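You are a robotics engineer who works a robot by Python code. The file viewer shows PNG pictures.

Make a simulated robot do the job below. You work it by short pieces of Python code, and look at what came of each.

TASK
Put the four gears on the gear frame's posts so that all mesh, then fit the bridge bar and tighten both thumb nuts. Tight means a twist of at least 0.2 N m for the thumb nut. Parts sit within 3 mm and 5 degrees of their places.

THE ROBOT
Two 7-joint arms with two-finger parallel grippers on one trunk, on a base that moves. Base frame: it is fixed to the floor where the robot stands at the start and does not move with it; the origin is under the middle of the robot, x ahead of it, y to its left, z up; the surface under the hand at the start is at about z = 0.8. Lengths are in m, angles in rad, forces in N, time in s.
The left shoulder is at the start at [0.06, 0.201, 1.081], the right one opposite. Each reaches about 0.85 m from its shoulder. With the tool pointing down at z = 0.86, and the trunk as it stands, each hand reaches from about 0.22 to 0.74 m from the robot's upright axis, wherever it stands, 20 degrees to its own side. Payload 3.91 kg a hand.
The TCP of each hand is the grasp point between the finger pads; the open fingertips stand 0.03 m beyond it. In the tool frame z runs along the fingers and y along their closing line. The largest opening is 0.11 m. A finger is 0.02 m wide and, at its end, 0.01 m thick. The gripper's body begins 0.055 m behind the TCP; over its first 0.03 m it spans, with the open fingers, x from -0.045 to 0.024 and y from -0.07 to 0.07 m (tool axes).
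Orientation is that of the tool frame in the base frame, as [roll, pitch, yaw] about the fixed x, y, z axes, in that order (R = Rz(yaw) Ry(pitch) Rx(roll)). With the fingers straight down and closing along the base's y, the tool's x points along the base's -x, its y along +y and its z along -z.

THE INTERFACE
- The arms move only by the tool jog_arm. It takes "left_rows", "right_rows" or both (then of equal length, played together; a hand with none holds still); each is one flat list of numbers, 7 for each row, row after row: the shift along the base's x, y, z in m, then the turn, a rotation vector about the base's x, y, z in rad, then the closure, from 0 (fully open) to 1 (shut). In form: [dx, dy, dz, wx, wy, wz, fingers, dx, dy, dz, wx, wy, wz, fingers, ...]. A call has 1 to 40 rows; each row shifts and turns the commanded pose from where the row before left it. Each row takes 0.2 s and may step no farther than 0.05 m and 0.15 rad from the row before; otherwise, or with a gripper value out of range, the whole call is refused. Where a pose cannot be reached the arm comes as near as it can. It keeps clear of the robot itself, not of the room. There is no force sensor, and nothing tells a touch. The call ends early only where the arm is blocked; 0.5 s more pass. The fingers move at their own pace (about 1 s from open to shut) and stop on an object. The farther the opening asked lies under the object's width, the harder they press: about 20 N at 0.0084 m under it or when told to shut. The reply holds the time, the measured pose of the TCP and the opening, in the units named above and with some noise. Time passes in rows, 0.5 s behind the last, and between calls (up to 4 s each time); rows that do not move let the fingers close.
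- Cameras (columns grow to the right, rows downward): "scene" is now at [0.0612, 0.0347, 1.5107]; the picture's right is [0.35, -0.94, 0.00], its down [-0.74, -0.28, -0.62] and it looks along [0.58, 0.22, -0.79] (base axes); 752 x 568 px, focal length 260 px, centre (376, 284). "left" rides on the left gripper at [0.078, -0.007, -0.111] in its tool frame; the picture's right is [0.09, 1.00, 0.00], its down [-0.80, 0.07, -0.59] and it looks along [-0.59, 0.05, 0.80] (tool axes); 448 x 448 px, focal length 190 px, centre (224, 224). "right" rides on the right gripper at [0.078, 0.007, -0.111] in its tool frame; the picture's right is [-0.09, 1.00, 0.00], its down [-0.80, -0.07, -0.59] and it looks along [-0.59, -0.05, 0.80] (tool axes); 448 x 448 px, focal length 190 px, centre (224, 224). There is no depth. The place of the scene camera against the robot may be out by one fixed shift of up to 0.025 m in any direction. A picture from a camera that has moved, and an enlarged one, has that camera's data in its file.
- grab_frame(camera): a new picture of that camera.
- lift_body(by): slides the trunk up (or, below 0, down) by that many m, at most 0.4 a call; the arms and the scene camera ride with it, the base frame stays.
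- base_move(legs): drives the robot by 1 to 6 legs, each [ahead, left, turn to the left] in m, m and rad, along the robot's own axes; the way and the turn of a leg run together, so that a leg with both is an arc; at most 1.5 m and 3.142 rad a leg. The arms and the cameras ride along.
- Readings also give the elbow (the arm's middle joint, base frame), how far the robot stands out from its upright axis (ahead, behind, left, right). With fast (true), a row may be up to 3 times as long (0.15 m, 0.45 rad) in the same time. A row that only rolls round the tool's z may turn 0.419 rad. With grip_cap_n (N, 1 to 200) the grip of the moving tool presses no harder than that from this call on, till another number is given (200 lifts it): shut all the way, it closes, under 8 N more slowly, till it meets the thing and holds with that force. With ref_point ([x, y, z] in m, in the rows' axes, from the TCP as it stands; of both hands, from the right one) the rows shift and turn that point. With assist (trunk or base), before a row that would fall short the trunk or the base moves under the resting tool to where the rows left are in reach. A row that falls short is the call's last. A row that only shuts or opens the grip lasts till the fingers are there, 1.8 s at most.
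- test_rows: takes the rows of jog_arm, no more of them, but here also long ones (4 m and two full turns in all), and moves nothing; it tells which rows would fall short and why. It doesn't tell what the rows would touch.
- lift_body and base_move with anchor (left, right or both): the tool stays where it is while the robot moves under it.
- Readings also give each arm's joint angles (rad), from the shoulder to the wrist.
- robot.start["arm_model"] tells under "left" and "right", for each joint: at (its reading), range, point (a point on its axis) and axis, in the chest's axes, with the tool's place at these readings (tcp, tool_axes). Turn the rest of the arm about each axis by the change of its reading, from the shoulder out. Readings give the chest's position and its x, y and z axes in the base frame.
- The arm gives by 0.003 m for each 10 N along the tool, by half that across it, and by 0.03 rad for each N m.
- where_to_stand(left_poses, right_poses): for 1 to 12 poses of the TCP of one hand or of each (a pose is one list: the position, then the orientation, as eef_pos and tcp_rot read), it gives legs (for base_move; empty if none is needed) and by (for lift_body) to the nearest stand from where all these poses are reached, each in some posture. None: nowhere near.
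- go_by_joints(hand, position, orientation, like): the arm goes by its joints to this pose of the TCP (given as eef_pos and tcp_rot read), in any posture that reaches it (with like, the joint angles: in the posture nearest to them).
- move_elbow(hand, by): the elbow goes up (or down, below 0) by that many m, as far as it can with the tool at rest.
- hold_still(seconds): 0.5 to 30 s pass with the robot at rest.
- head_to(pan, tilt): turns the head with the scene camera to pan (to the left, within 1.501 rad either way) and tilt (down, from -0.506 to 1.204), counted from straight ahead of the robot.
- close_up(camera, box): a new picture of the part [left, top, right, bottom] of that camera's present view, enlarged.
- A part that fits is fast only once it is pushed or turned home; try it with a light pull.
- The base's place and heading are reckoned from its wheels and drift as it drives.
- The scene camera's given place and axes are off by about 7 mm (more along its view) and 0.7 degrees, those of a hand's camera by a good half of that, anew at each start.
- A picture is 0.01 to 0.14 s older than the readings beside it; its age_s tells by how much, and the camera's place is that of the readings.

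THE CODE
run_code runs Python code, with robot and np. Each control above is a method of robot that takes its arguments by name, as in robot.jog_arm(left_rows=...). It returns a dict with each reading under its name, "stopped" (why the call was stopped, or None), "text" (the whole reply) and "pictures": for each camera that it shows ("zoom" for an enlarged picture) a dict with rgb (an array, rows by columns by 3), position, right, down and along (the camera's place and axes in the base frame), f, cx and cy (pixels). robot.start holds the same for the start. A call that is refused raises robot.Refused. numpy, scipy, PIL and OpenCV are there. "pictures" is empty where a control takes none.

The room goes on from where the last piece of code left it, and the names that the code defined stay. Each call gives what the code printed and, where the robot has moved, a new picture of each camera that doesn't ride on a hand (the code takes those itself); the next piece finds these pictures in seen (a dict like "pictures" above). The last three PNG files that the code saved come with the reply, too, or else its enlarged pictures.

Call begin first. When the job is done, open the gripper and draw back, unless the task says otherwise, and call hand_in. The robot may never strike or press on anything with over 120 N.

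Request:
begin()

```text
The code runs in /workdir/runs/start0.
time_s: 0.0
left_eef_pos: [0.3038, 0.3786, 1.1256]
left_tcp_rot: [-3.141, -0.004, -3.14]
left_gripper_width: 0.1099
left_joint angles: [0.243, -0.159, -0.07, 1.852, -0.353, 1.351, -0.25]
left_elbow: [0.0092, 0.3038, 1.3963]
right_eef_pos: [0.3771, 0.0041, 1.1189]
right_tcp_rot: [-3.14, -0.002, 3.141]
right_gripper_width: 0.1102
right_joint angles: [-0.766, 0.442, -0.066, 1.623, -0.244, 1.316, 0.792]
right_elbow: [0.1646, -0.2104, 1.4002]
trunk travel left (down, up): [-0.525, 0.065]
robot x, y, heading: [0.0007, 0.0015, -0.001]
stands out: [0.43, 0.287, 0.45, 0.298]
chest position: [0.0017, 0.001, 1.081]
chest axes: [[1.0, 0.0, -0.0011], [0.0, 1.0, -0.0008], [0.0011, 0.0008, 1.0]]
head pan, tilt: [0.36, 0.906]
at 0 s; pictures: scene
```

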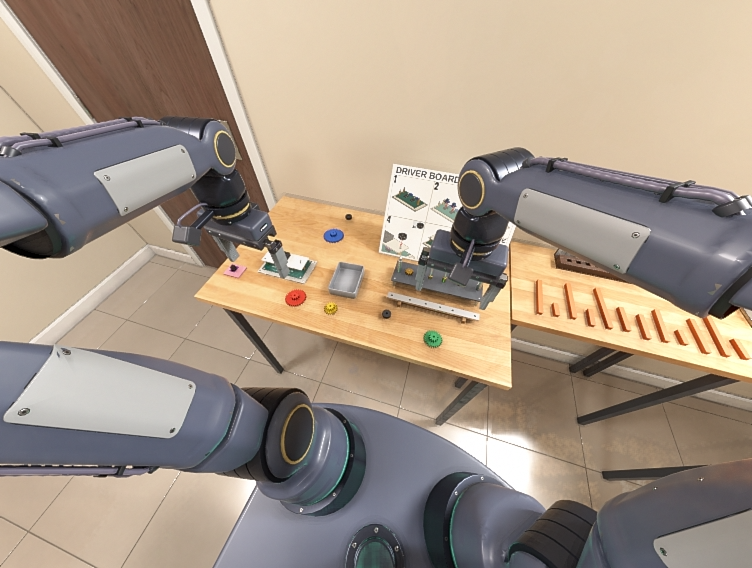

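```python
from PIL import Image
import json
print(robot.start.keys())
print(robot.start['arm_model'])
def save(p,name,scale=1):
    im=Image.fromarray(np.asarray(p['rgb']).astype(np.uint8))
    if scale!=1: im=im.resize((int(im.width*scale),int(im.height*scale)),Image.LANCZOS)
    im.save(name)
r=robot.close_up(camera='scene',box=[190,150,530,400])
p=r['pictures']['zoom']; print({k:v for k,v in p.items() if k!='rgb'},p['rgb'].shape)
save(p,'a.png')
r=robot.grab_frame(camera='left'); p=r['pictures']['left']; save(p,'b.png',2);print({k:v for k,v in p.items() if k!='rgb'})
r=robot.grab_frame(camera='right'); p=r['pictures']['right']; save(p,'c.png',2);print({k:v for k,v in p.items() if k!='rgb'})
print(r['text'])
```

```text
dict_keys(['stopped', 'text', 'time_s', 'left_eef_pos', 'left_tcp_rot', 'left_gripper_width', 'left_joint angles', 'left_elbow', 'right_eef_pos', 'right_tcp_rot', 'right_gripper_width', 'right_joint angles', 'right_elbow', 'trunk travel left (down, up)', 'robot x, y, heading', 'stands out', 'chest position', 'chest axes', 'head pan, tilt', 'pictures', 'arm_model'])
{'left': {'at': [0.24173, -0.159, -0.06894, 1.85214, -0.35238, 1.35071, -0.24958], 'range': [[-2.25147, 2.25147], [-1.46608, 2.05949], [-2.56563, 2.56563], [0.03491, 2.6529], [-2.86234, 2.86234], [-2.00713, 2.00713], [-3.00197, 3.00197]], 'point': [[0.059, 0.1455, -0.1508], [0.0588, 0.2006, 0.0004], [0.0431, 0.2312, 0.0958], [0.0065, 0.3027, 0.3184], [0.101, 0.3268, 0.2967], [0.3016, 0.378, 0.2506], [0.3017, 0.378, 0.1806]], 'axis': [[-0.001, 0.3422, 0.9397], [-0.239, 0.9123, -0.3325], [0.1547, -0.3022, -0.9406], [-0.3045, 0.8911, -0.3364], [-0.9459, -0.2412, 0.2172], [-0.247, 0.969, 0.0005], [-0.0011, -0.0008, 1.0]], 'slides': [False, False, False, False, False, False, False], 'tcp': [0.3019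, 0.3781, 0.0456], 'tool_axes': [[-1.0, 0.0, -0.0011], [0.0, 1.0, 0.0008], [0.0011, 0.0008, -1.0]]}, 'right': {'at': [-0.76568, 0.44139, -0.0658, 1.62333, -0.24452, 1.31615, 0.79308], 'range': [[-2.25147, 2.25147], [-1.46608, 2.05949], [-2.56563, 2.56563], [0.03491, 2.6529], [-2.86234, 2.86234], [-2.00713, 2.00713], [-3.00197, 3.00197]], 'point': [[0.059, -0.147, -0.151], [0.0588, -0.2023, 0.0001], [0.09, -0.2056, 0.0966], [0.1626, -0.2133, 0.3216], [0.2304, -0.1444, 0.2966], [0.3745, 0.0019, 0.2434], [0.3745, 0.002, 0.1734]], 'axis': [[0.001, 0.3436, -0.9391], [-0.6933, 0.6771, 0.247], [0.307, -0.0327, 0.9512], [-0.6489, 0.7239, 0.2343], [0.6791, 0.6899, -0.2506], [-0.7127, 0.7015, 0.0], [0.001, 0.001, -1.0]], 'slides': [False, False, False, False, False, False, False], 'tcp': [0.3747, 0.0021, 0.0384], 'tool_axes': [[-1.0, -0.0002, -0.001], [-0.0002, 1.0, 0.001], [0.001, 0.001, -1.0]]}}
{'position': array([0.0612, 0.0347, 1.5107]), 'right': array([ 3.513e-01, -9.363e-01,  4.000e-04]), 'down': array([-0.7378, -0.277 , -0.6156]), 'along': array([ 0.5764,  0.216 , -0.7881]), 'f': 575.7, 'cx': 411.4, 'cy': 303.9, 'age_s': 0.044} (568, 752, 3)
{'position': array([0.2265, 0.3742, 1.2365]), 'right': array([-0.0887,  0.996 , -0.0011]), 'down': array([0.8021, 0.072 , 0.5928]), 'along': array([ 0.5905,  0.0516, -0.8054]), 'f': 190.0, 'cx': 224.0, 'cy': 224.0, 'age_s': 0.037}
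{'position': array([0.2985, 0.0113, 1.2292]), 'right': array([ 8.690e-02,  9.962e-01, -8.000e-04]), 'down': array([ 0.8016, -0.0694,  0.5939]), 'along': array([ 0.5916, -0.0523, -0.8046]), 'f': 190.0, 'cx': 224.0, 'cy': 224.0, 'age_s': 0.028}
taken
at 0 s; pictures: a.png, b.png, c.png
```

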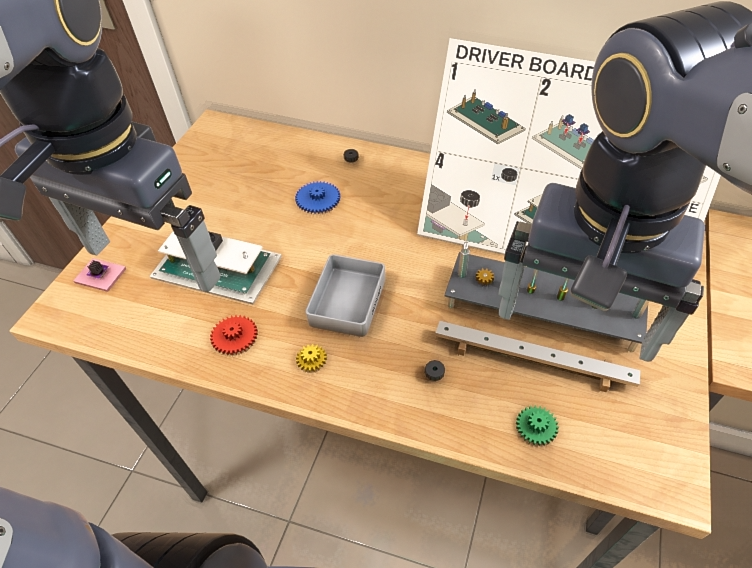

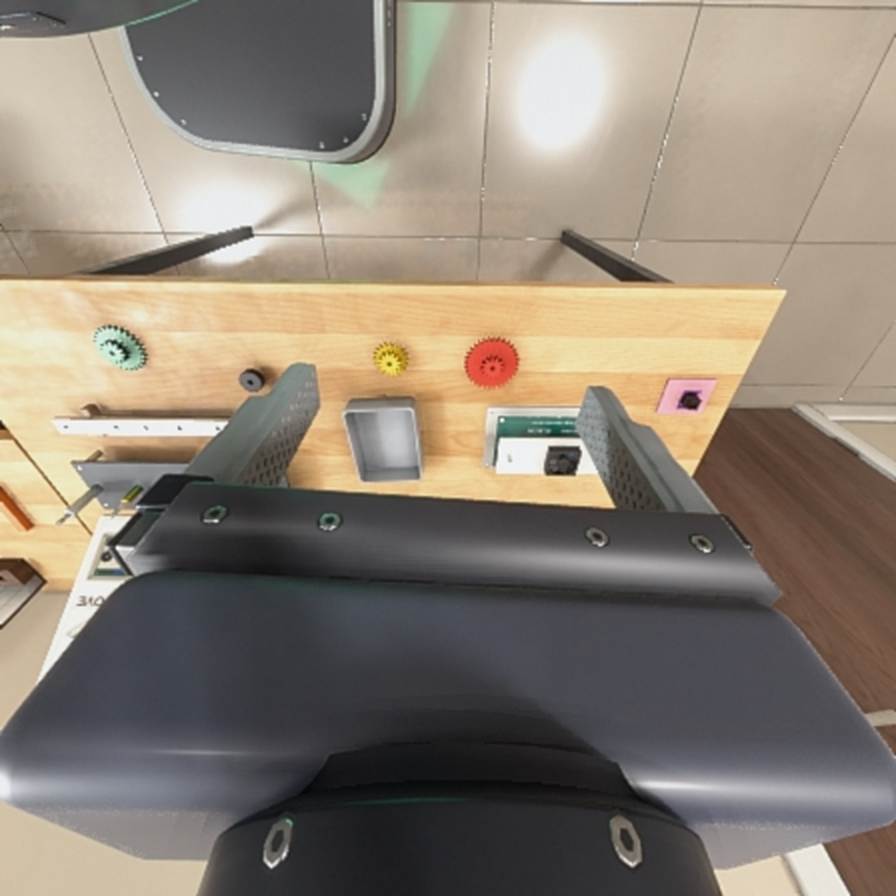

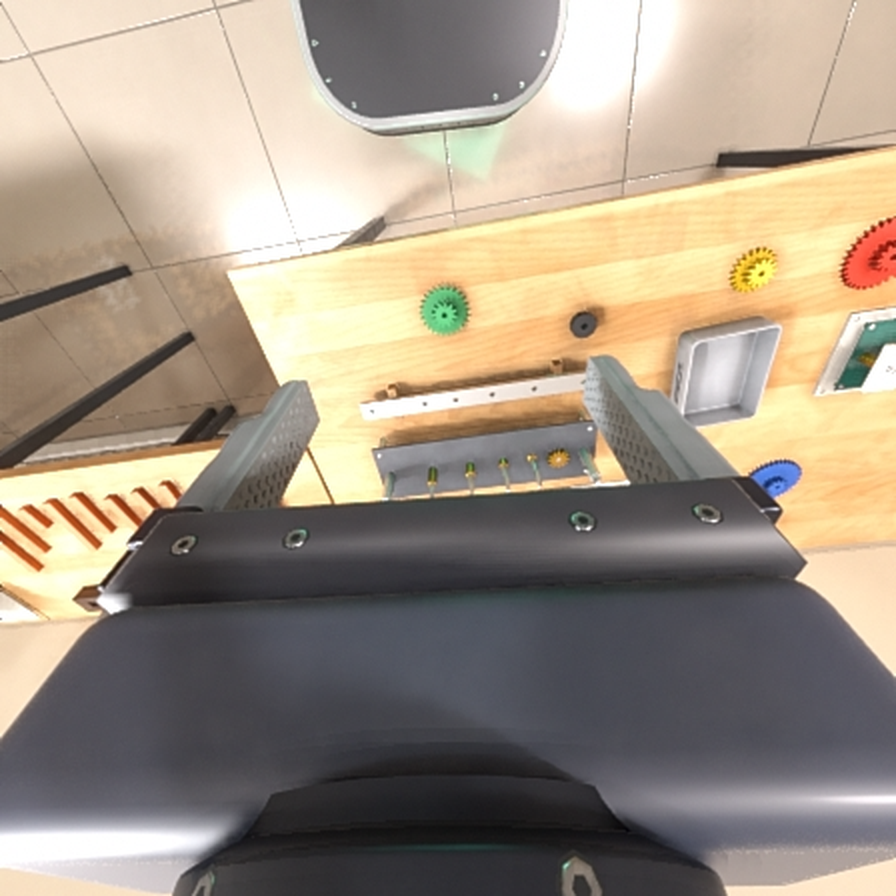

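```python
from scipy.spatial.transform import Rotation as Rot
import cv2
def ray(p,u,v):
    d=np.array(p['along'])+np.array(p['right'])*(u-p['cx'])/p['f']+np.array(p['down'])*(v-p['cy'])/p['f']
    return np.array(p['position']),d/np.linalg.norm(d)
def onz(p,u,v,z):
    o,d=ray(p,u,v); return o+d*(z-o[2])/d[2]
def proj(p,X):
    X=np.asarray(X,float); d=X-np.array(p['position'])
    a=d@np.array(p['along'])
    return np.stack([p['cx']+p['f']*(d@np.array(p['right']))/a,p['cy']+p['f']*(d@np.array(p['down']))/a],-1)
np.set_printoptions(precision=4,suppress=True)
pz=robot.close_up(camera='scene',box=[190,150,530,400])['pictures']['zoom']
for n,(u,v) in dict(red=(234,334),yellow=(311,357),green=(537,425),blue=(318,197),nut1=(435,370),nut2=(351,155),barL=(440,329),barR=(636,376),edgeL=(10,333),edgeR=(710,536),back=(207,110)).items():
    print(n,onz(pz,u,v,0.805))
rows=[[-0.01,-0.04,0,0,0,0,0]]*7
r=robot.jog_arm(right_rows=sum(rows,[]))
print(r['text'])
p=robot.close_up(camera='scene',box=[365,150,525,350])['pictures']['zoom']; save(p,'a.png')
```

```text
red [0.4307 0.4562 0.805 ]
yellow [0.4346 0.3301 0.805 ]
green [ 0.4441 -0.0011  0.805 ]
blue [0.7486 0.4739 0.805 ]
nut1 [0.4771 0.1545 0.805 ]
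nut2 [0.8807 0.4677 0.805 ]
barL [0.5476 0.171  0.805 ]
barR [ 0.5679 -0.1154  0.805 ]
edgeL [0.3145 0.7708 0.805 ]
edgeR [ 0.3753 -0.225   0.805 ]
back [0.9118 0.8143 0.805 ]
time_s: 1.9
left_eef_pos: [0.3028, 0.3788, 1.1255]
left_tcp_rot: [-3.139, -0.004, -3.14]
left_gripper_width: 0.1099
left_joint angles: [0.243, -0.157, -0.07, 1.85, -0.351, 1.353, -0.251]
left_elbow: [0.0094, 0.3015, 1.3954]
right_eef_pos: [0.3055, -0.277, 1.1181]
right_tcp_rot: [3.141, 0.0, -3.14]
right_gripper_width: 0.1102
right_joint angles: [-0.421, -0.178, -0.321, 1.997, -0.41, 1.37, 0.199]
right_elbow: [0.0039, -0.3395, 1.3858]
right joints allow a turn about the tool's z of: [2.793, -3.316]
trunk travel left (down, up): [-0.525, 0.065]
robot x, y, heading: [0.0007, 0.0015, -0.001]
stands out: [0.351, 0.287, 0.449, 0.406]
chest position: [0.0012, 0.0011, 1.0807]
chest axes: [[1.0, 0.0001, -0.0006], [-0.0001, 1.0, 0.0], [0.0006, 0.0, 1.0]]
head pan, tilt: [0.36, 0.906]
at 2 s; pictures: scene, a.png
```

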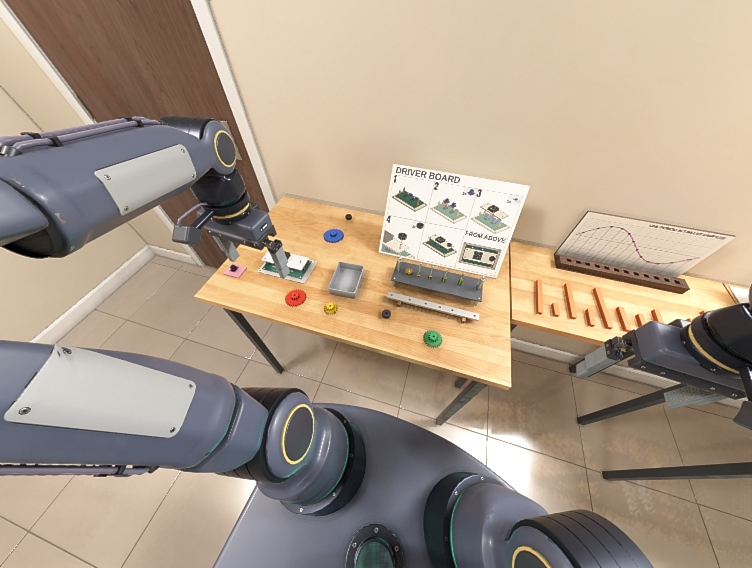

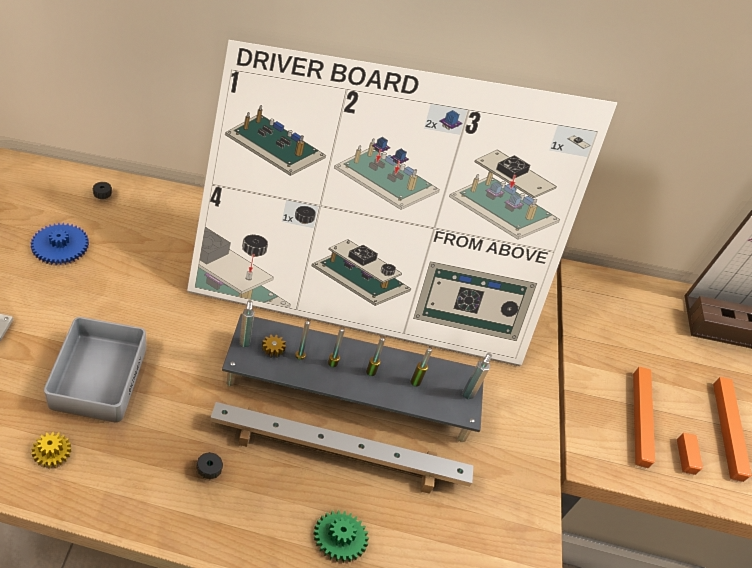

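```python
pF=robot.close_up(camera='scene',box=[378,240,502,334])['pictures']['zoom']; save(pF,'a.png',1.6)
pG=robot.close_up(camera='scene',box=[270,245,394,339])['pictures']['zoom']; save(pG,'b.png',1.6)
pH=robot.close_up(camera='scene',box=[215,195,365,308])['pictures']['zoom']; save(pH,'c.png',1.6)
```

```text
at 2 s; pictures: a.png, b.png, c.png
```

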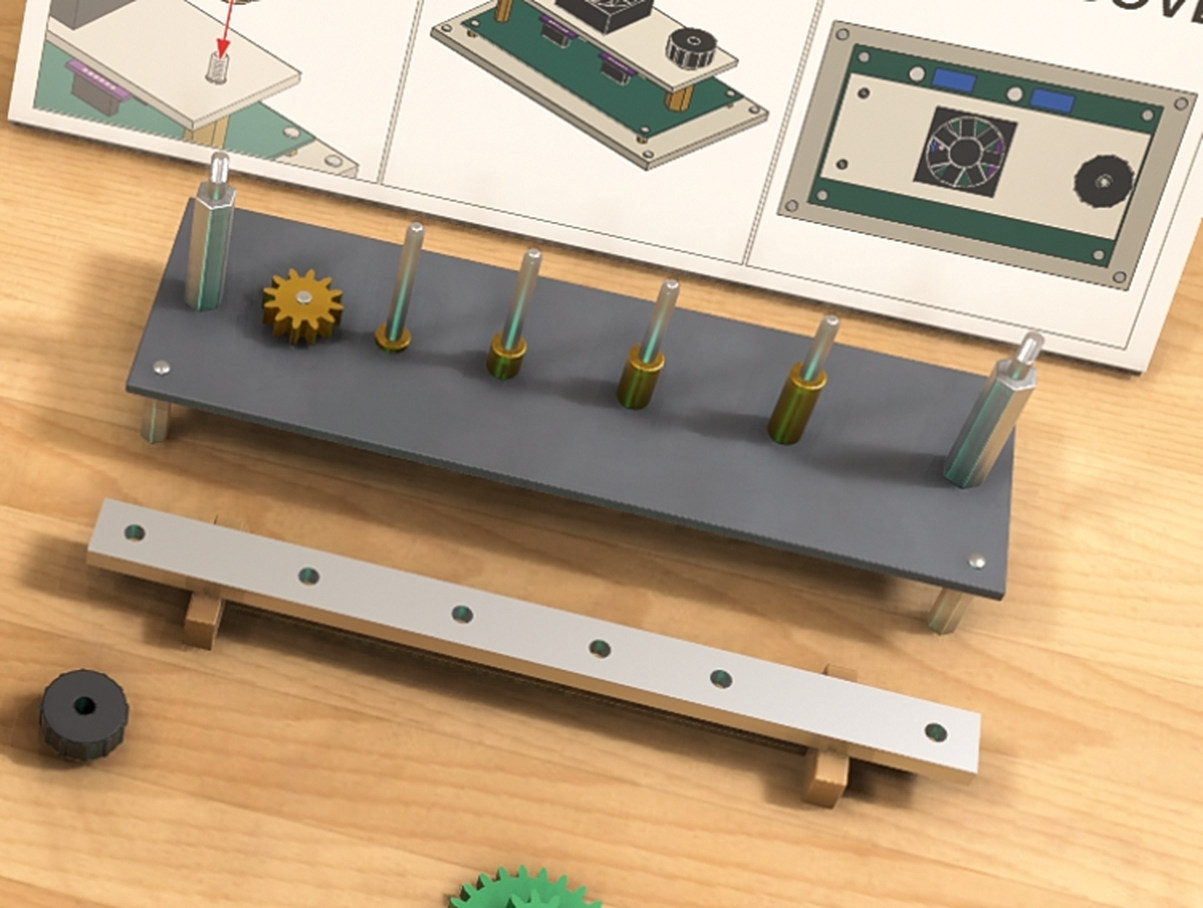

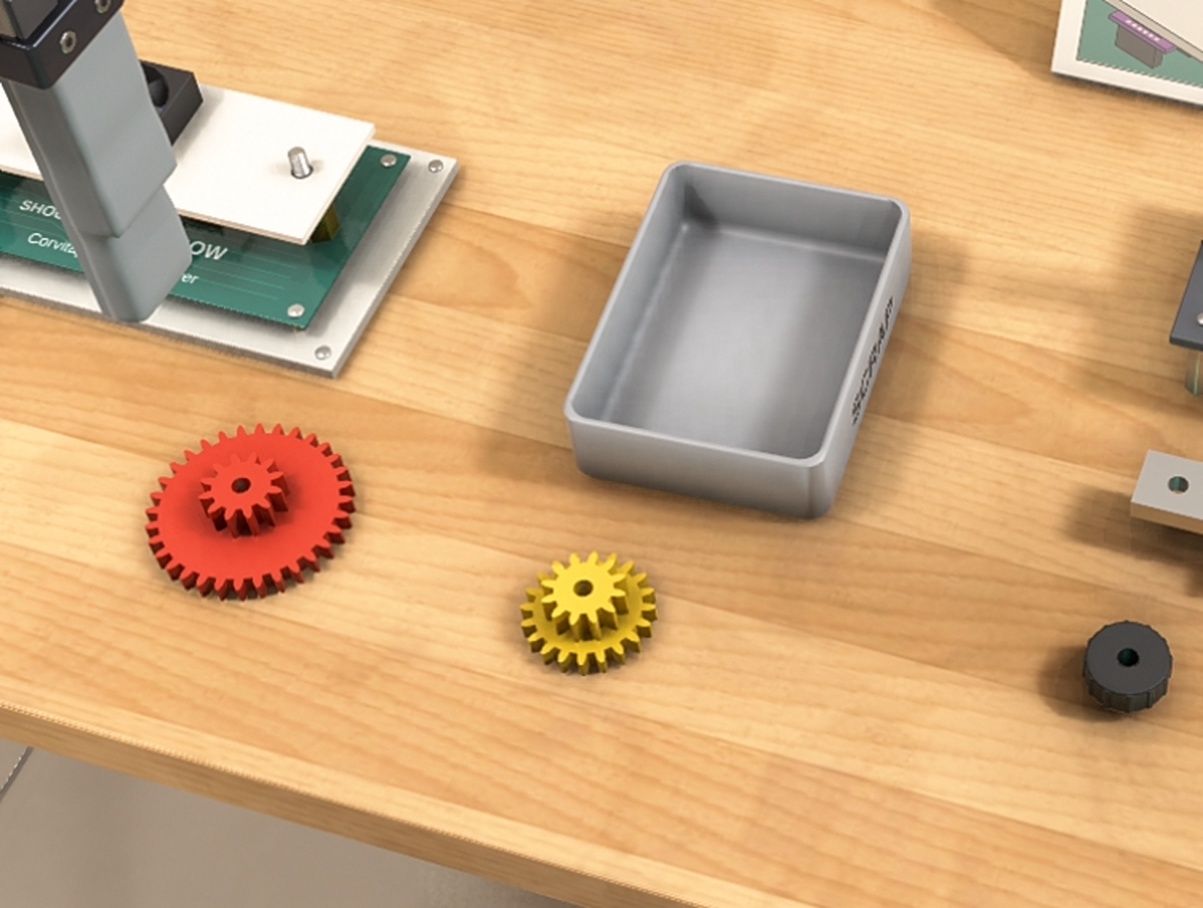

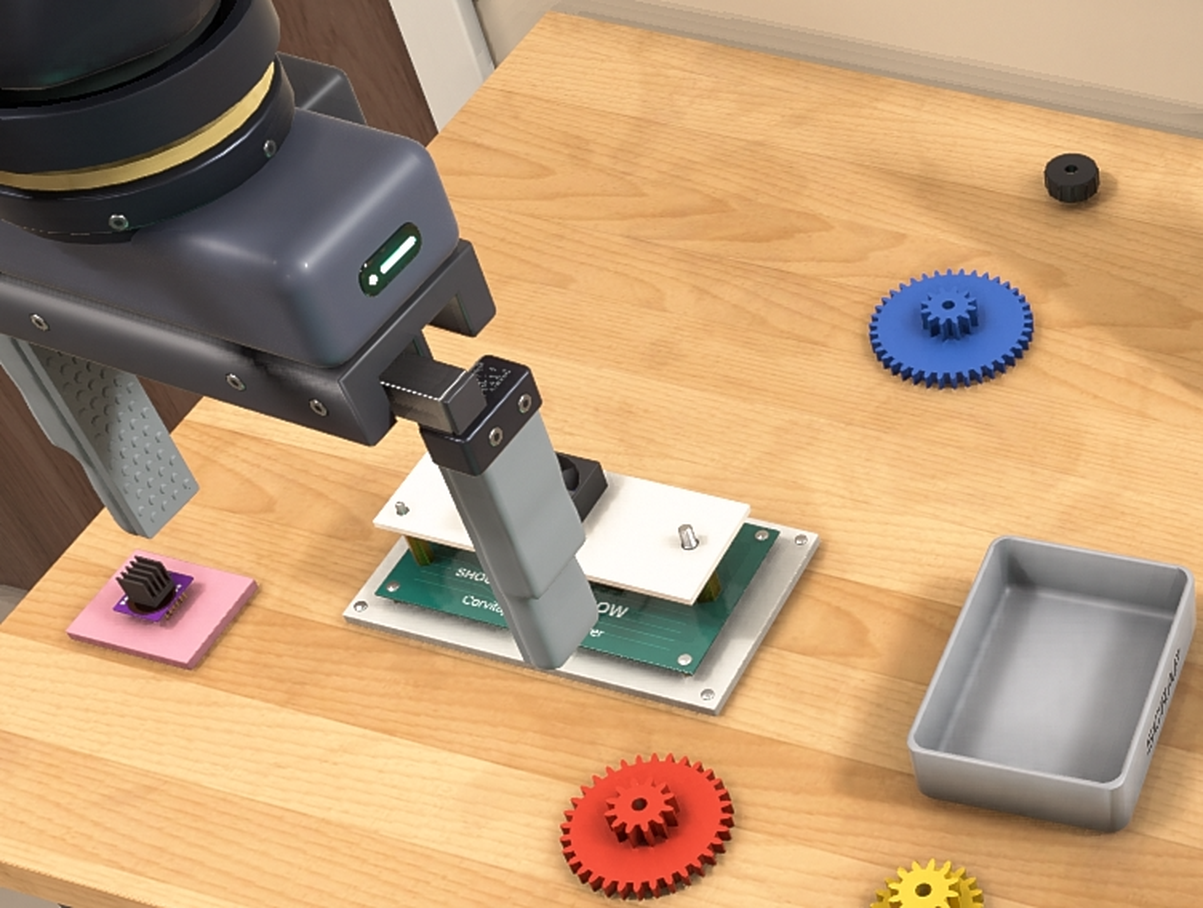

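```python
rows=[[-0.03,0.03,0,0,0,0,0]]*5
r=robot.jog_arm(left_rows=sum(rows,[]))
print(r['text'])
p=robot.close_up(camera='scene',box=[190,170,400,330])['pictures']['zoom']; save(p,'a.png',1.6)
p=robot.close_up(camera='scene',box=[480,190,752,396])['pictures']['zoom']; save(p,'b.png',1.6)
```

```text
time_s: 3.5
left_eef_pos: [0.1535, 0.5295, 1.1264]
left_tcp_rot: [-3.139, -0.004, -3.14]
left_gripper_width: 0.1099
left_joint angles: [0.415, -0.265, -0.567, 1.726, -0.339, 1.353, -0.96]
left_elbow: [-0.0236, 0.2834, 1.3977]
right_eef_pos: [0.3059, -0.2767, 1.1179]
right_tcp_rot: [-3.14, -0.002, 3.141]
right_gripper_width: 0.1102
right_joint angles: [-0.421, -0.175, -0.319, 1.995, -0.412, 1.37, 0.201]
right_elbow: [0.0078, -0.3359, 1.3867]
left joints allow a turn about the tool's z of: [2.618, -4.189]
trunk travel left (down, up): [-0.525, 0.065]
robot x, y, heading: [0.0007, 0.0015, -0.001]
stands out: [0.351, 0.287, 0.599, 0.406]
chest position: [0.0011, 0.0013, 1.0807]
chest axes: [[1.0, 0.0, -0.0004], [0.0, 1.0, -0.0002], [0.0004, 0.0002, 1.0]]
head pan, tilt: [0.36, 0.906]
at 4 s; pictures: scene, a.png, b.png
```

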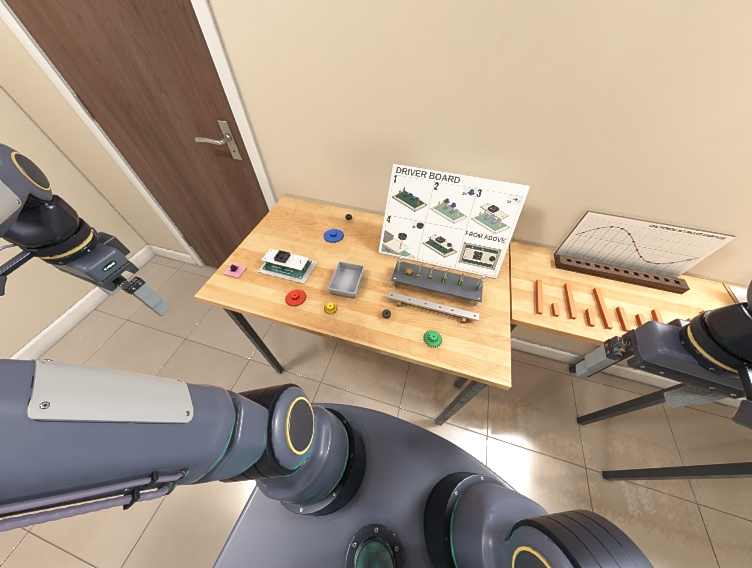

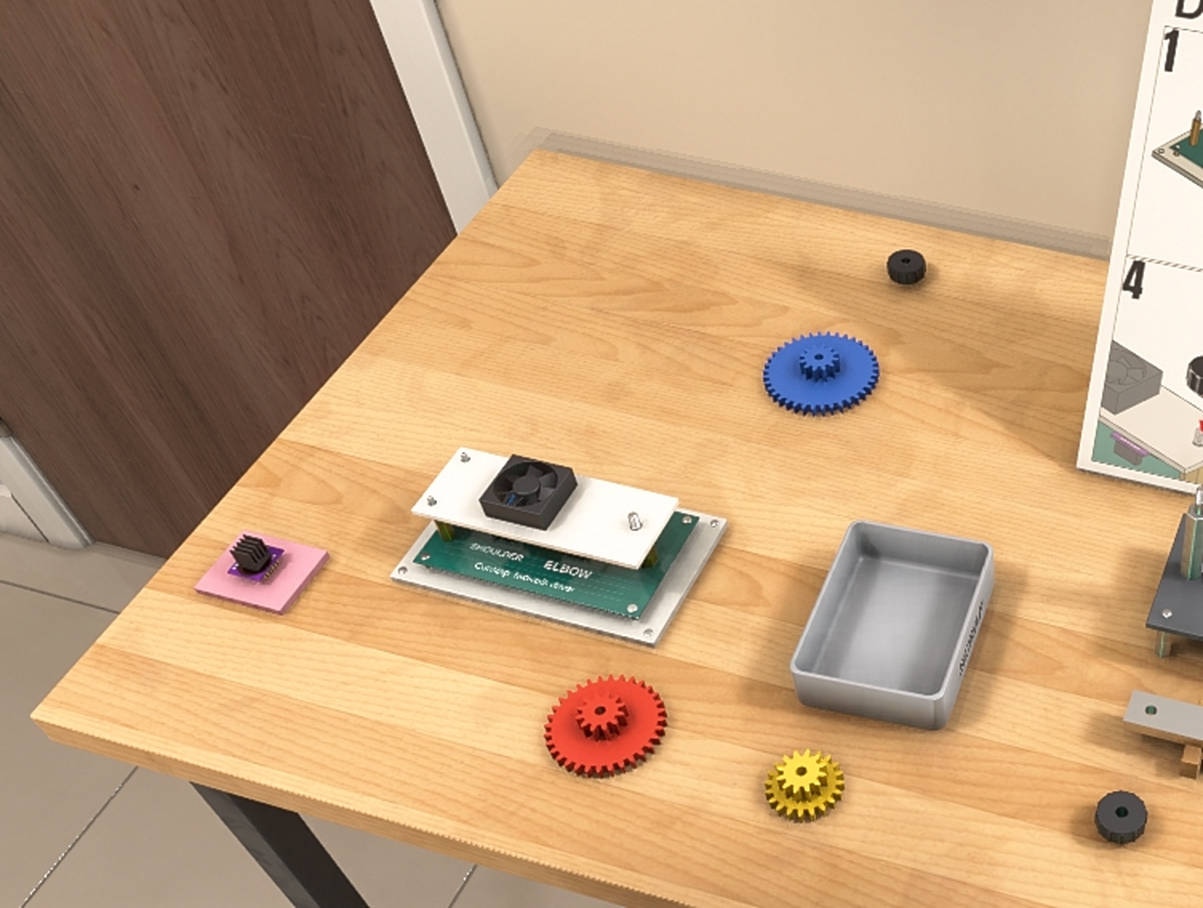

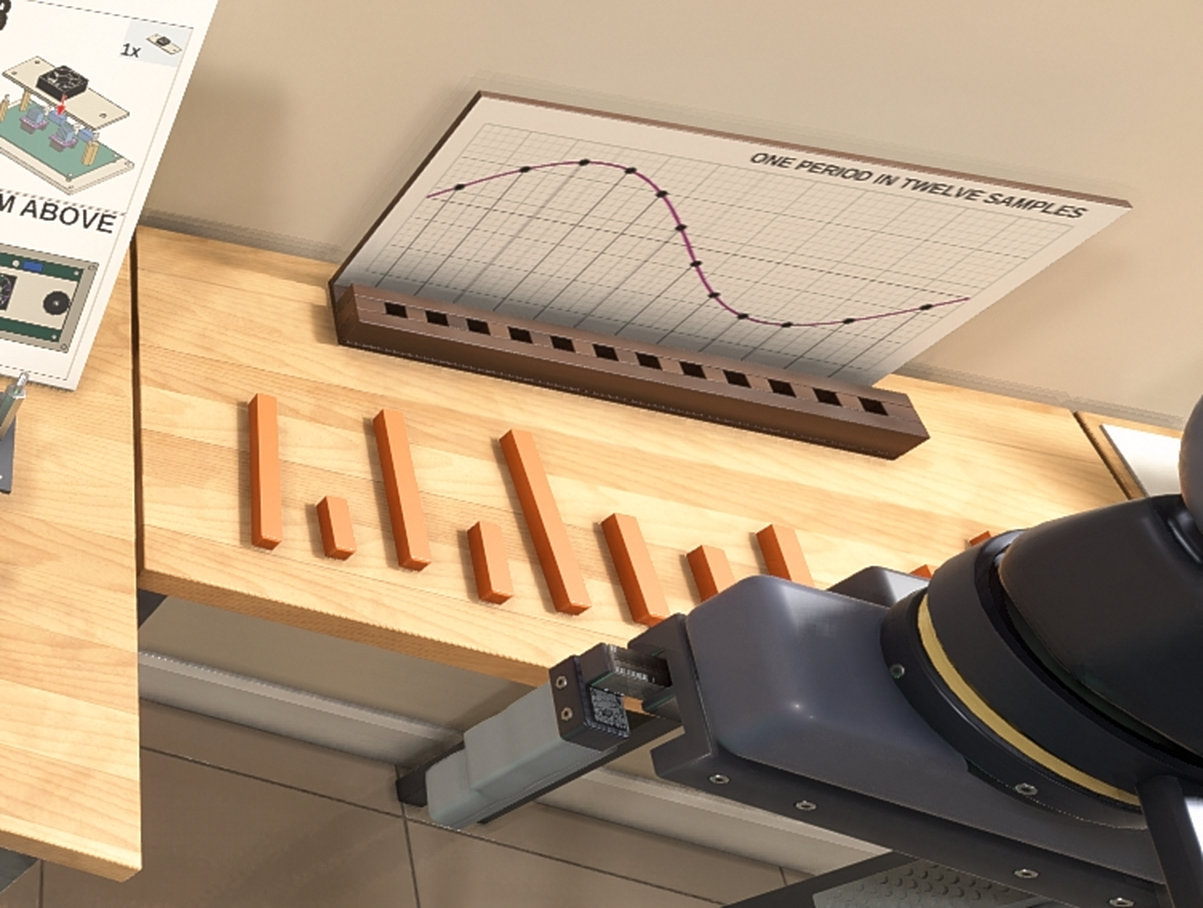

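```python
import time
for i in range(4):
    r=robot.grab_frame(camera='left'); p=r['pictures']['left']
    print(r.keys() if i==0 else '',p['position'],p['along'],p['right'])
for i in range(5):
    r=robot.hold_still(seconds=0.5)
    print(r['left_eef_pos'],r['left_tcp_rot'],r['left_joint angles'],r['left_gripper_width'],r['chest position'])
print(r.keys())
D=[np.pi,0,np.pi]
print(robot.where_to_stand(left_poses=[[0.88,0.47,0.84]+D,[0.75,0.47,0.84]+D])['text'])
print(robot.where_to_stand(left_poses=[[0.88,0.47,0.84]+D,[0.75,0.47,0.84]+D,[0.65,-0.1,0.92]+D,[0.44,0,0.84]+D,[0.43,0.46,0.84]+D])['text'])
```

```text
dict_keys(['stopped', 'text', 'taken', 'pictures']) [0.075  0.5231 1.2391] [ 0.5906  0.0519 -0.8053] [-0.0877  0.9962 -0.0001]
 [0.075  0.5231 1.2391] [ 0.5906  0.0519 -0.8053] [-0.0877  0.9962 -0.0001]
 [0.075  0.5231 1.2391] [ 0.5906  0.0519 -0.8053] [-0.0877  0.9962 -0.0001]
 [0.075  0.5231 1.2391] [ 0.5906  0.0519 -0.8053] [-0.0877  0.9962 -0.0001]
[0.1538, 0.5294, 1.1263] [-3.139, -0.004, -3.14] [0.415, -0.265, -0.564, 1.726, -0.34, 1.353, -0.958] 0.1099 [0.001, 0.0014, 1.0807]
[0.1539, 0.5293, 1.1263] [-3.139, -0.004, -3.14] [0.414, -0.265, -0.564, 1.726, -0.34, 1.353, -0.958] 0.1099 [0.001, 0.0014, 1.0807]
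[0.1548, 0.5294, 1.1268] [-3.139, -0.004, -3.14] [0.415, -0.267, -0.565, 1.728, -0.34, 1.351, -0.958] 0.1099 [0.001, 0.0014, 1.0807]
[0.1548, 0.5294, 1.1269] [-3.139, -0.004, -3.14] [0.415, -0.267, -0.565, 1.728, -0.34, 1.351, -0.958] 0.1099 [0.001, 0.0014, 1.0807]
[0.1548, 0.5294, 1.1269] [-3.139, -0.004, -3.14] [0.415, -0.267, -0.565, 1.728, -0.34, 1.351, -0.958] 0.1099 [0.001, 0.0014, 1.0807]
dict_keys(['stopped', 'text', 'time_s', 'left_eef_pos', 'left_tcp_rot', 'left_gripper_width', 'left_joint angles', 'left_elbow', 'right_eef_pos', 'right_tcp_rot', 'right_gripper_width', 'right_joint angles', 'right_elbow', 'trunk travel left (down, up)', 'robot x, y, heading', 'stands out', 'chest position', 'chest axes', 'head pan, tilt', 'pictures'])
legs: [[0.3, 0.15, 0.0], [0.0, 0.0, -0.262]]
by: -0.2
legs: [[0.225, 0.075, 0.0], [0.0, 0.0, -0.262]]
by: 0.0
at 6 s; pictures: scene
```

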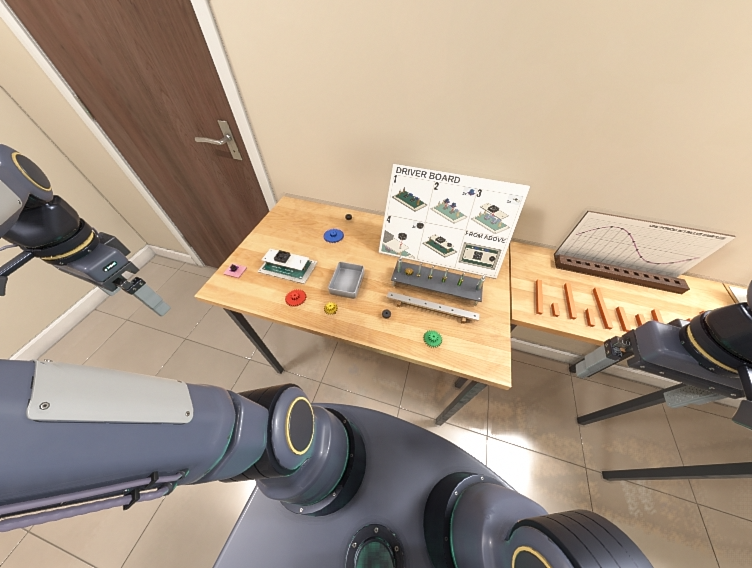

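```python
def Rdown(yaw=0,pitch=0,roll=0):
    # yaw about base z from the start attitude; pitch/roll about the tool's y / x
    return Rot.from_rotvec([0,0,yaw])*Rot.from_euler('xyz',[np.pi,0,np.pi])*Rot.from_rotvec([0,pitch,0])*Rot.from_rotvec([roll,0,0])
last=r
cmd={'left':dict(p=np.array([0.1540,0.5293,1.1263]),R=Rdown(),g=0.0),'right':dict(p=np.array([0.3060,-0.2767,1.1183]),R=Rdown(),g=0.0)}
def meas(h,r=None):
    r=r or last
    return np.array(r[h+'_eef_pos']),Rot.from_euler('xyz',r[h+'_tcp_rot'])
def status(h):
    p,R=meas(h)
    print(h,'cmd',cmd[h]['p'],'err mm',((p-cmd[h]['p'])*1000).round(1),'rot err mrad',((R*cmd[h]['R'].inv()).as_rotvec()*1000).round(0),'w',last[h+'_gripper_width'],'q',last[h+'_joint angles'],'stop',last['stopped'])
def mkrows(h,p=None,R=None,g=None,step=0.03,astep=0.12,rv=None,n=None):
    c=cmd[h]
    dp=np.zeros(3) if p is None else np.array(p,float)-c['p']
    if rv is None: rv=np.zeros(3) if R is None else (R*c['R'].inv()).as_rotvec()
    rv=np.array(rv,float)
    if n is None: n=int(max(1,np.ceil(np.linalg.norm(dp)/step-1e-9),np.ceil(np.linalg.norm(rv)/astep-1e-9)))
    g=c['g'] if g is None else g
    return [list(map(float,list(dp/n)+list(rv/n)+[g]))]*n
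def play(h,rows,quiet=False,**kw):
    global last
    for i in range(0,len(rows),40):
        rr=rows[i:i+40]
        last=robot.jog_arm(**{h+'_rows':sum(rr,[])},**kw)
        c=cmd[h]
        for w in rr:
            c['p']=c['p']+np.array(w[:3]); c['R']=Rot.from_rotvec(w[3:6])*c['R']; c['g']=w[6]
        if last['stopped']:
            print('STOPPED',last['text']); status(h)
            raise RuntimeError('stopped')
    if not quiet: status(h)
    return last
def move(h,p=None,R=None,g=None,step=0.03,astep=0.12,rv=None,n=None,quiet=False,**kw):
    return play(h,mkrows(h,p,R,g,step,astep,rv,n),quiet=quiet,**kw)
def rel(h,d,**kw):
    return move(h,p=cmd[h]['p']+np.array(d,float),**kw)
def test(h,p=None,R=None,rv=None):
    t=robot.test_rows(**{h+'_rows':sum(mkrows(h,p,R,rv=rv,step=0.05,astep=0.15),[])})
    print(t['text']); return t
def grab(cam):
    return robot.grab_frame(camera=cam)['pictures'][cam]
def zoom(cam,box):
    return robot.close_up(camera=cam,box=[int(round(b)) for b in box])['pictures']['zoom']
test('right',p=[0.36,-0.40,1.05],R=Rdown(yaw=2.3))
test('left',p=[0.36,0.55,1.05],R=Rdown(yaw=-2.3))
```

```text
every row is in reach
every row is in reach
at 6 s; pictures: scene
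```

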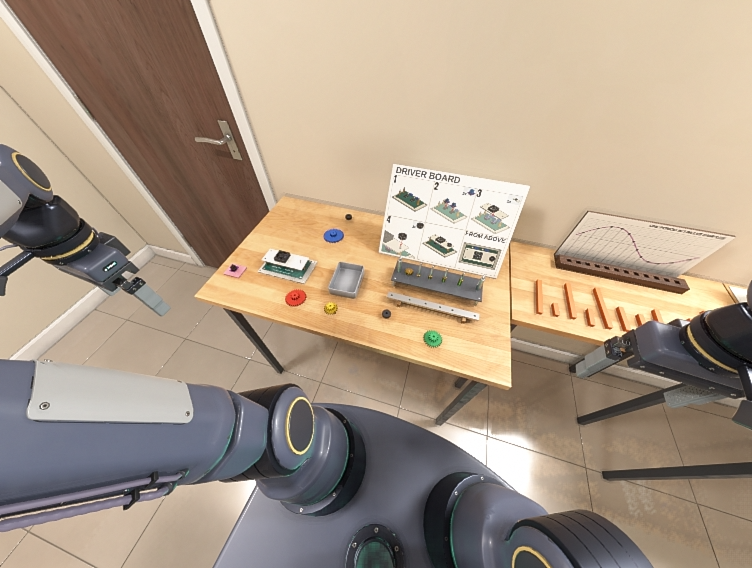

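```python
Rt=Rdown(yaw=1.75,pitch=-0.6)
print(Rt.as_matrix())
t=test('right',p=[0.28,-0.42,1.03],R=Rt)
move('right',p=[0.28,-0.42,1.03],R=Rt)
p=grab('right'); save(p,'a.png',2)
```

```text
[[ 0.1471 -0.984  -0.1006]
 [-0.8121 -0.1782  0.5556]
 [-0.5646  0.     -0.8253]]
every row is in reach
right cmd [ 0.28 -0.42  1.03] err mm [ 1.3 -1.3  0.4] rot err mrad [-1. -5.  4.] w 0.1102 q [-1.321, -0.503, -1.799, 1.705, -0.319, 1.531, -2.149] stop None
at 10 s; pictures: scene, a.png
```

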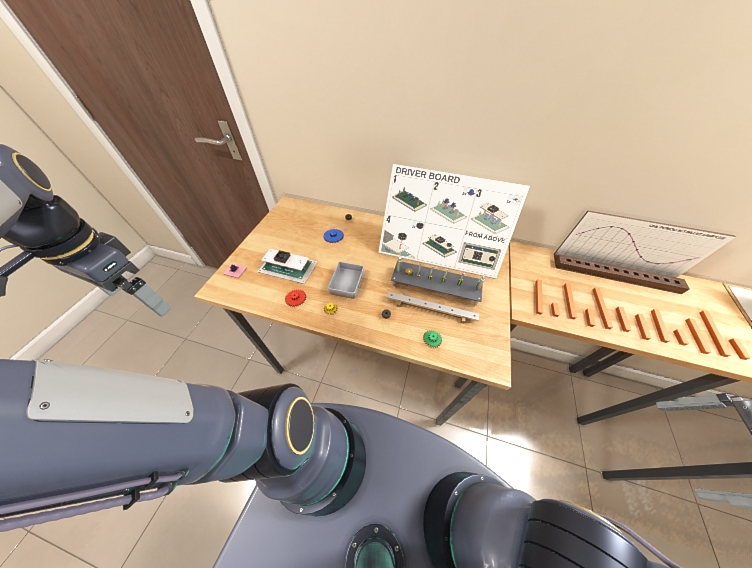

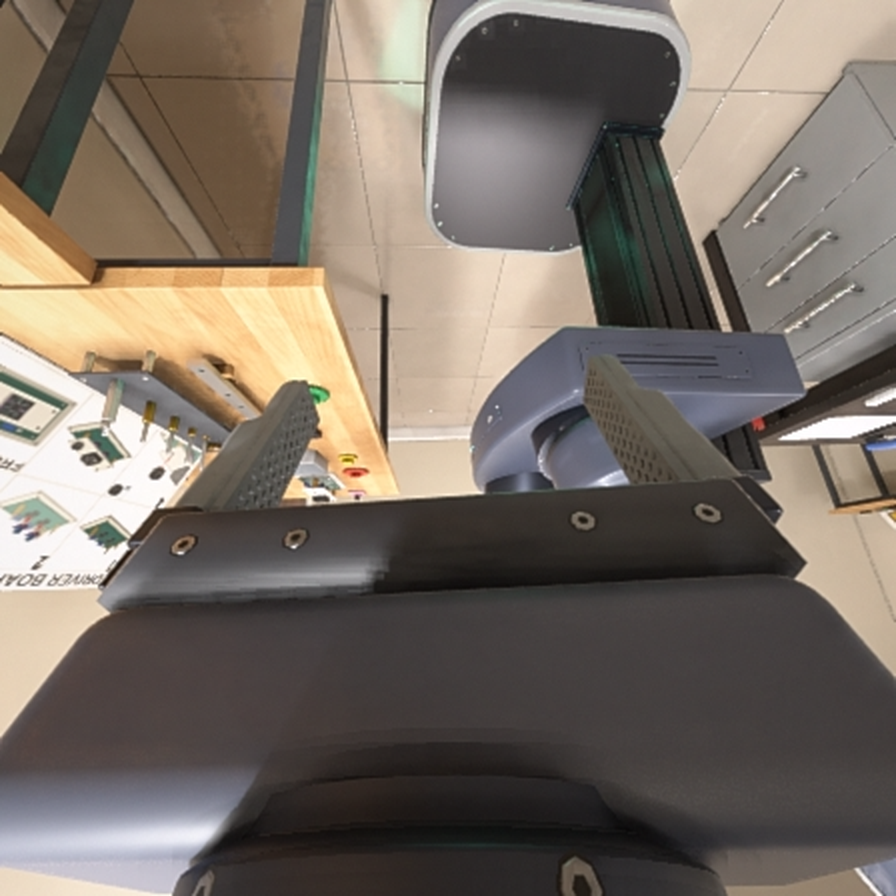

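```python
def ony(p,u,v,y):
    o,d=ray(p,u,v); return o+d*(y-o[1])/d[1]
print('chest front',ony(p,472/2,445/2,0.0),ony(p,487/2,392/2,0.0),'chest low corner',ony(p,562/2,327/2,-0.17))
print('base front',onz(p,424/2,140/2,0.25))
ps=seen['scene']
print([onz(ps,420,421,z) for z in (0.85,0.9,0.95)])
for x in (0.66,0.68,0.70,0.72,0.74):
    print(x,end=' '); test('left',p=[x,0.2,0.85],R=Rdown())
for x in (0.74,0.78,0.82):
    print(x,end=' '); test('left',p=[x,0.2,0.85],R=Rdown(pitch=-0.35))
```

```text
chest front [0.1909 0.     0.8803] [0.1596 0.     0.7876] chest low corner [ 0.0997 -0.17    0.7853]
base front [ 0.2524 -0.0398  0.25  ]
[array([ 0.2077, -0.0187,  0.85  ]), array([ 0.1965, -0.0148,  0.9   ]), array([ 0.1854, -0.0109,  0.95  ])]
0.66 every row is in reach
0.68 every row is in reach
0.7 every row is in reach
0.72 left hand would fall short: row 15 (row 15: joint 4 at its end (1 is at the shoulder); short by 0.01 m and 0.0 rad; no clear posture reaches the last pose from here; it does with the base 0.1 m ahead and 0.0 to the left; it does with the tool turned by [0.367, -0.367, 0.0] rad about the base axes; with assist the robot looks for a place from which the rows are in reach)
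0.74 left hand would fall short: row 15 (row 15: joint 4 at its end (1 is at the shoulder); short by 0.037 m and 0.0 rad; no clear posture reaches the last pose from here; it does with the base 0.1 m ahead and 0.0 to the left; it does with the tool turned by [0.0, -0.524, 0.0] rad about the base axes; with assist the robot looks for a place from which the rows are in reach)
0.74 every row is in reach
0.78 every row is in reach
0.82 left hand would fall short: row 16 (row 16: joint 4 at its end (1 is at the shoulder); short by 0.05 m and 0.017 rad; no clear posture reaches the last pose from here; it does with the base 0.1 m ahead and 0.0 to the left; with assist the robot looks for a place from which the rows are in reach)
at 10 s; pictures: scene
```

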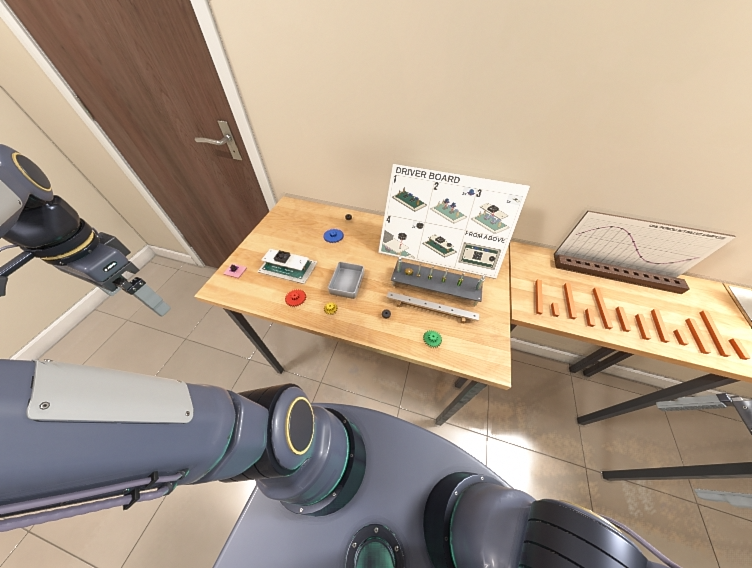

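```python
move('right',p=[0.30,-0.28,1.10],R=Rdown())
move('left',p=[0.28,0.42,1.10],R=Rdown())
last=robot.base_move(legs=[[0.0,0.21,0.0],[0.115,0.0,0.0]])
print(last['text'])
```

```text
right cmd [ 0.3  -0.28  1.1 ] err mm [-0.9 -1.4  0.2] rot err mrad [-1. -2. -7.] w 0.1102 q [-0.389, -0.185, -0.326, 2.051, -0.424, 1.314, 0.192] stop None
left cmd [0.28 0.42 1.1 ] err mm [ 0.1  0.5 -1.1] rot err mrad [-3.  4.  2.] w 0.1099 q [0.29, -0.168, -0.204, 1.887, -0.358, 1.267, -0.412] stop None
time_s: 18.4
left_eef_pos: [0.395, 0.6288, 1.1007]
left_tcp_rot: [-3.139, -0.002, 3.139]
left_gripper_width: 0.1099
left_joint angles: [0.29, -0.168, -0.204, 1.887, -0.358, 1.267, -0.412]
left_elbow: [0.1205, 0.5113, 1.3995]
right_eef_pos: [0.4147, -0.0727, 1.1012]
right_tcp_rot: [-3.141, 0.002, 3.135]
right_gripper_width: 0.1102
right_joint angles: [-0.389, -0.185, -0.326, 2.049, -0.424, 1.312, 0.188]
right_elbow: [0.1168, -0.1271, 1.3833]
trunk travel left (down, up): [-0.525, 0.065]
robot x, y, heading: [0.1125, 0.2123, -0.004]
stands out: [0.346, 0.287, 0.49, 0.405]
chest position: [0.1155, 0.2094, 1.0801]
chest axes: [[1.0, -0.0027, -0.001], [0.0027, 1.0, -0.0002], [0.001, 0.0002, 1.0]]
head pan, tilt: [0.36, 0.906]
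at 18 s; pictures: scene
```

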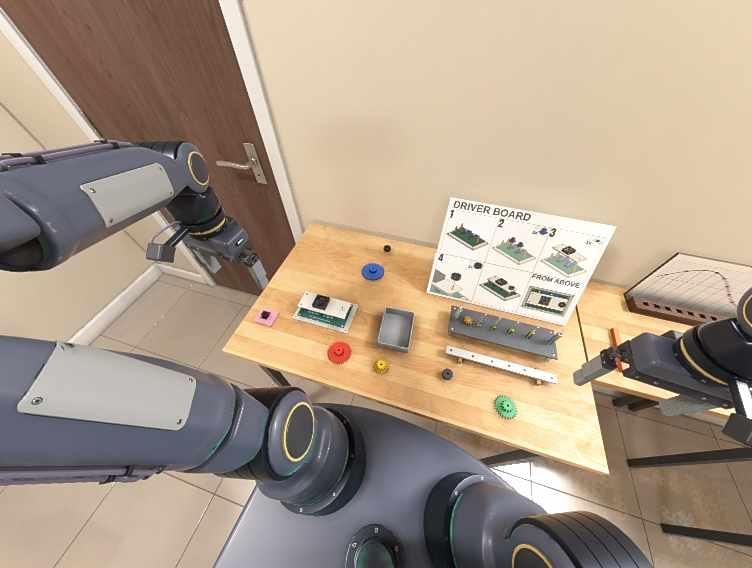

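```python
cmd['left'].update(p=np.array([0.3953,0.6283,1.1003]),R=Rdown(yaw=-0.003))
cmd['right'].update(p=np.array([0.4141,-0.0724,1.1005]),R=Rdown(yaw=-0.003))
def tri(obs):
    A=np.zeros((3,3));b=np.zeros(3)
    for p,u,v in obs:
        o,d=ray(p,u,v); M=np.eye(3)-np.outer(d,d); A+=M; b+=M@o
    X=np.linalg.solve(A,b)
    return X,[np.round(proj(p,X)-[u,v],1) for p,u,v in obs]
ps2=seen['scene']
for n,a,b in [('TL',(393,164),(450,197)),('TR',(530,185),(617,225)),('BL',(379,252),(428,292)),('BR',(505,277),(565,324))]:
    print(n,tri([(ps,*a),(ps2,*b)]))
t0=time.time()
pF2=zoom('scene',[440,295,570,393]); save(pF2,'a.png',1.6)
print(time.time()-t0,{k:v for k,v in pF2.items() if k!='rgb'})
t0=time.time()
z=zoom('right',[112,112,224,224]);print(time.time()-t0,z['rgb'].shape,{k:v for k,v in z.items() if k!='rgb'})
z=zoom('right',[100,100,175,175]);print(time.time()-t0,z['rgb'].shape,{k:v for k,v in z.items() if k!='rgb'})
```

```text
TL (array([0.8535, 0.2725, 1.0847]), [array([-0.2,  0.4]), array([ 0.3, -0.5])])
TR (array([ 0.8783, -0.1451,  1.0849]), [array([-0.2,  0.3]), array([ 0.4, -0.4])])
BL (array([0.6949, 0.2595, 0.8389]), [array([ 0.1, -0.1]), array([-0.1,  0.1])])
BR (array([ 0.7907, -0.192 ,  0.7676]), [array([-2.,  2.]), array([ 2.5, -2.1])])
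1.427039384841919 {'position': array([0.1761, 0.2434, 1.5103]), 'right': array([ 0.3488, -0.9372, -0.0002]), 'down': array([-0.7385, -0.2747, -0.6158]), 'along': array([ 0.5771,  0.2149, -0.7879]), 'f': 1505.6, 'cx': -370.2, 'cy': -63.1, 'age_s': 0.041}
0.8722810745239258 (448, 448, 3) {'position': array([ 0.3374, -0.066 ,  1.2105]), 'right': array([0.0911, 0.9958, 0.0003]), 'down': array([ 0.8005, -0.0734,  0.5948]), 'along': array([ 0.5923, -0.0539, -0.8039]), 'f': 760.2, 'cx': 448.0, 'cy': 448.0, 'age_s': 0.025}
1.4641106128692627 (448, 448, 3) {'position': array([ 0.3374, -0.066 ,  1.2105]), 'right': array([0.0911, 0.9958, 0.0003]), 'down': array([ 0.8005, -0.0734,  0.5948]), 'along': array([ 0.5923, -0.0539, -0.8039]), 'f': 1135.2, 'cx': 740.7, 'cy': 740.7, 'age_s': 0.025}
at 18 s; pictures: a.png
```

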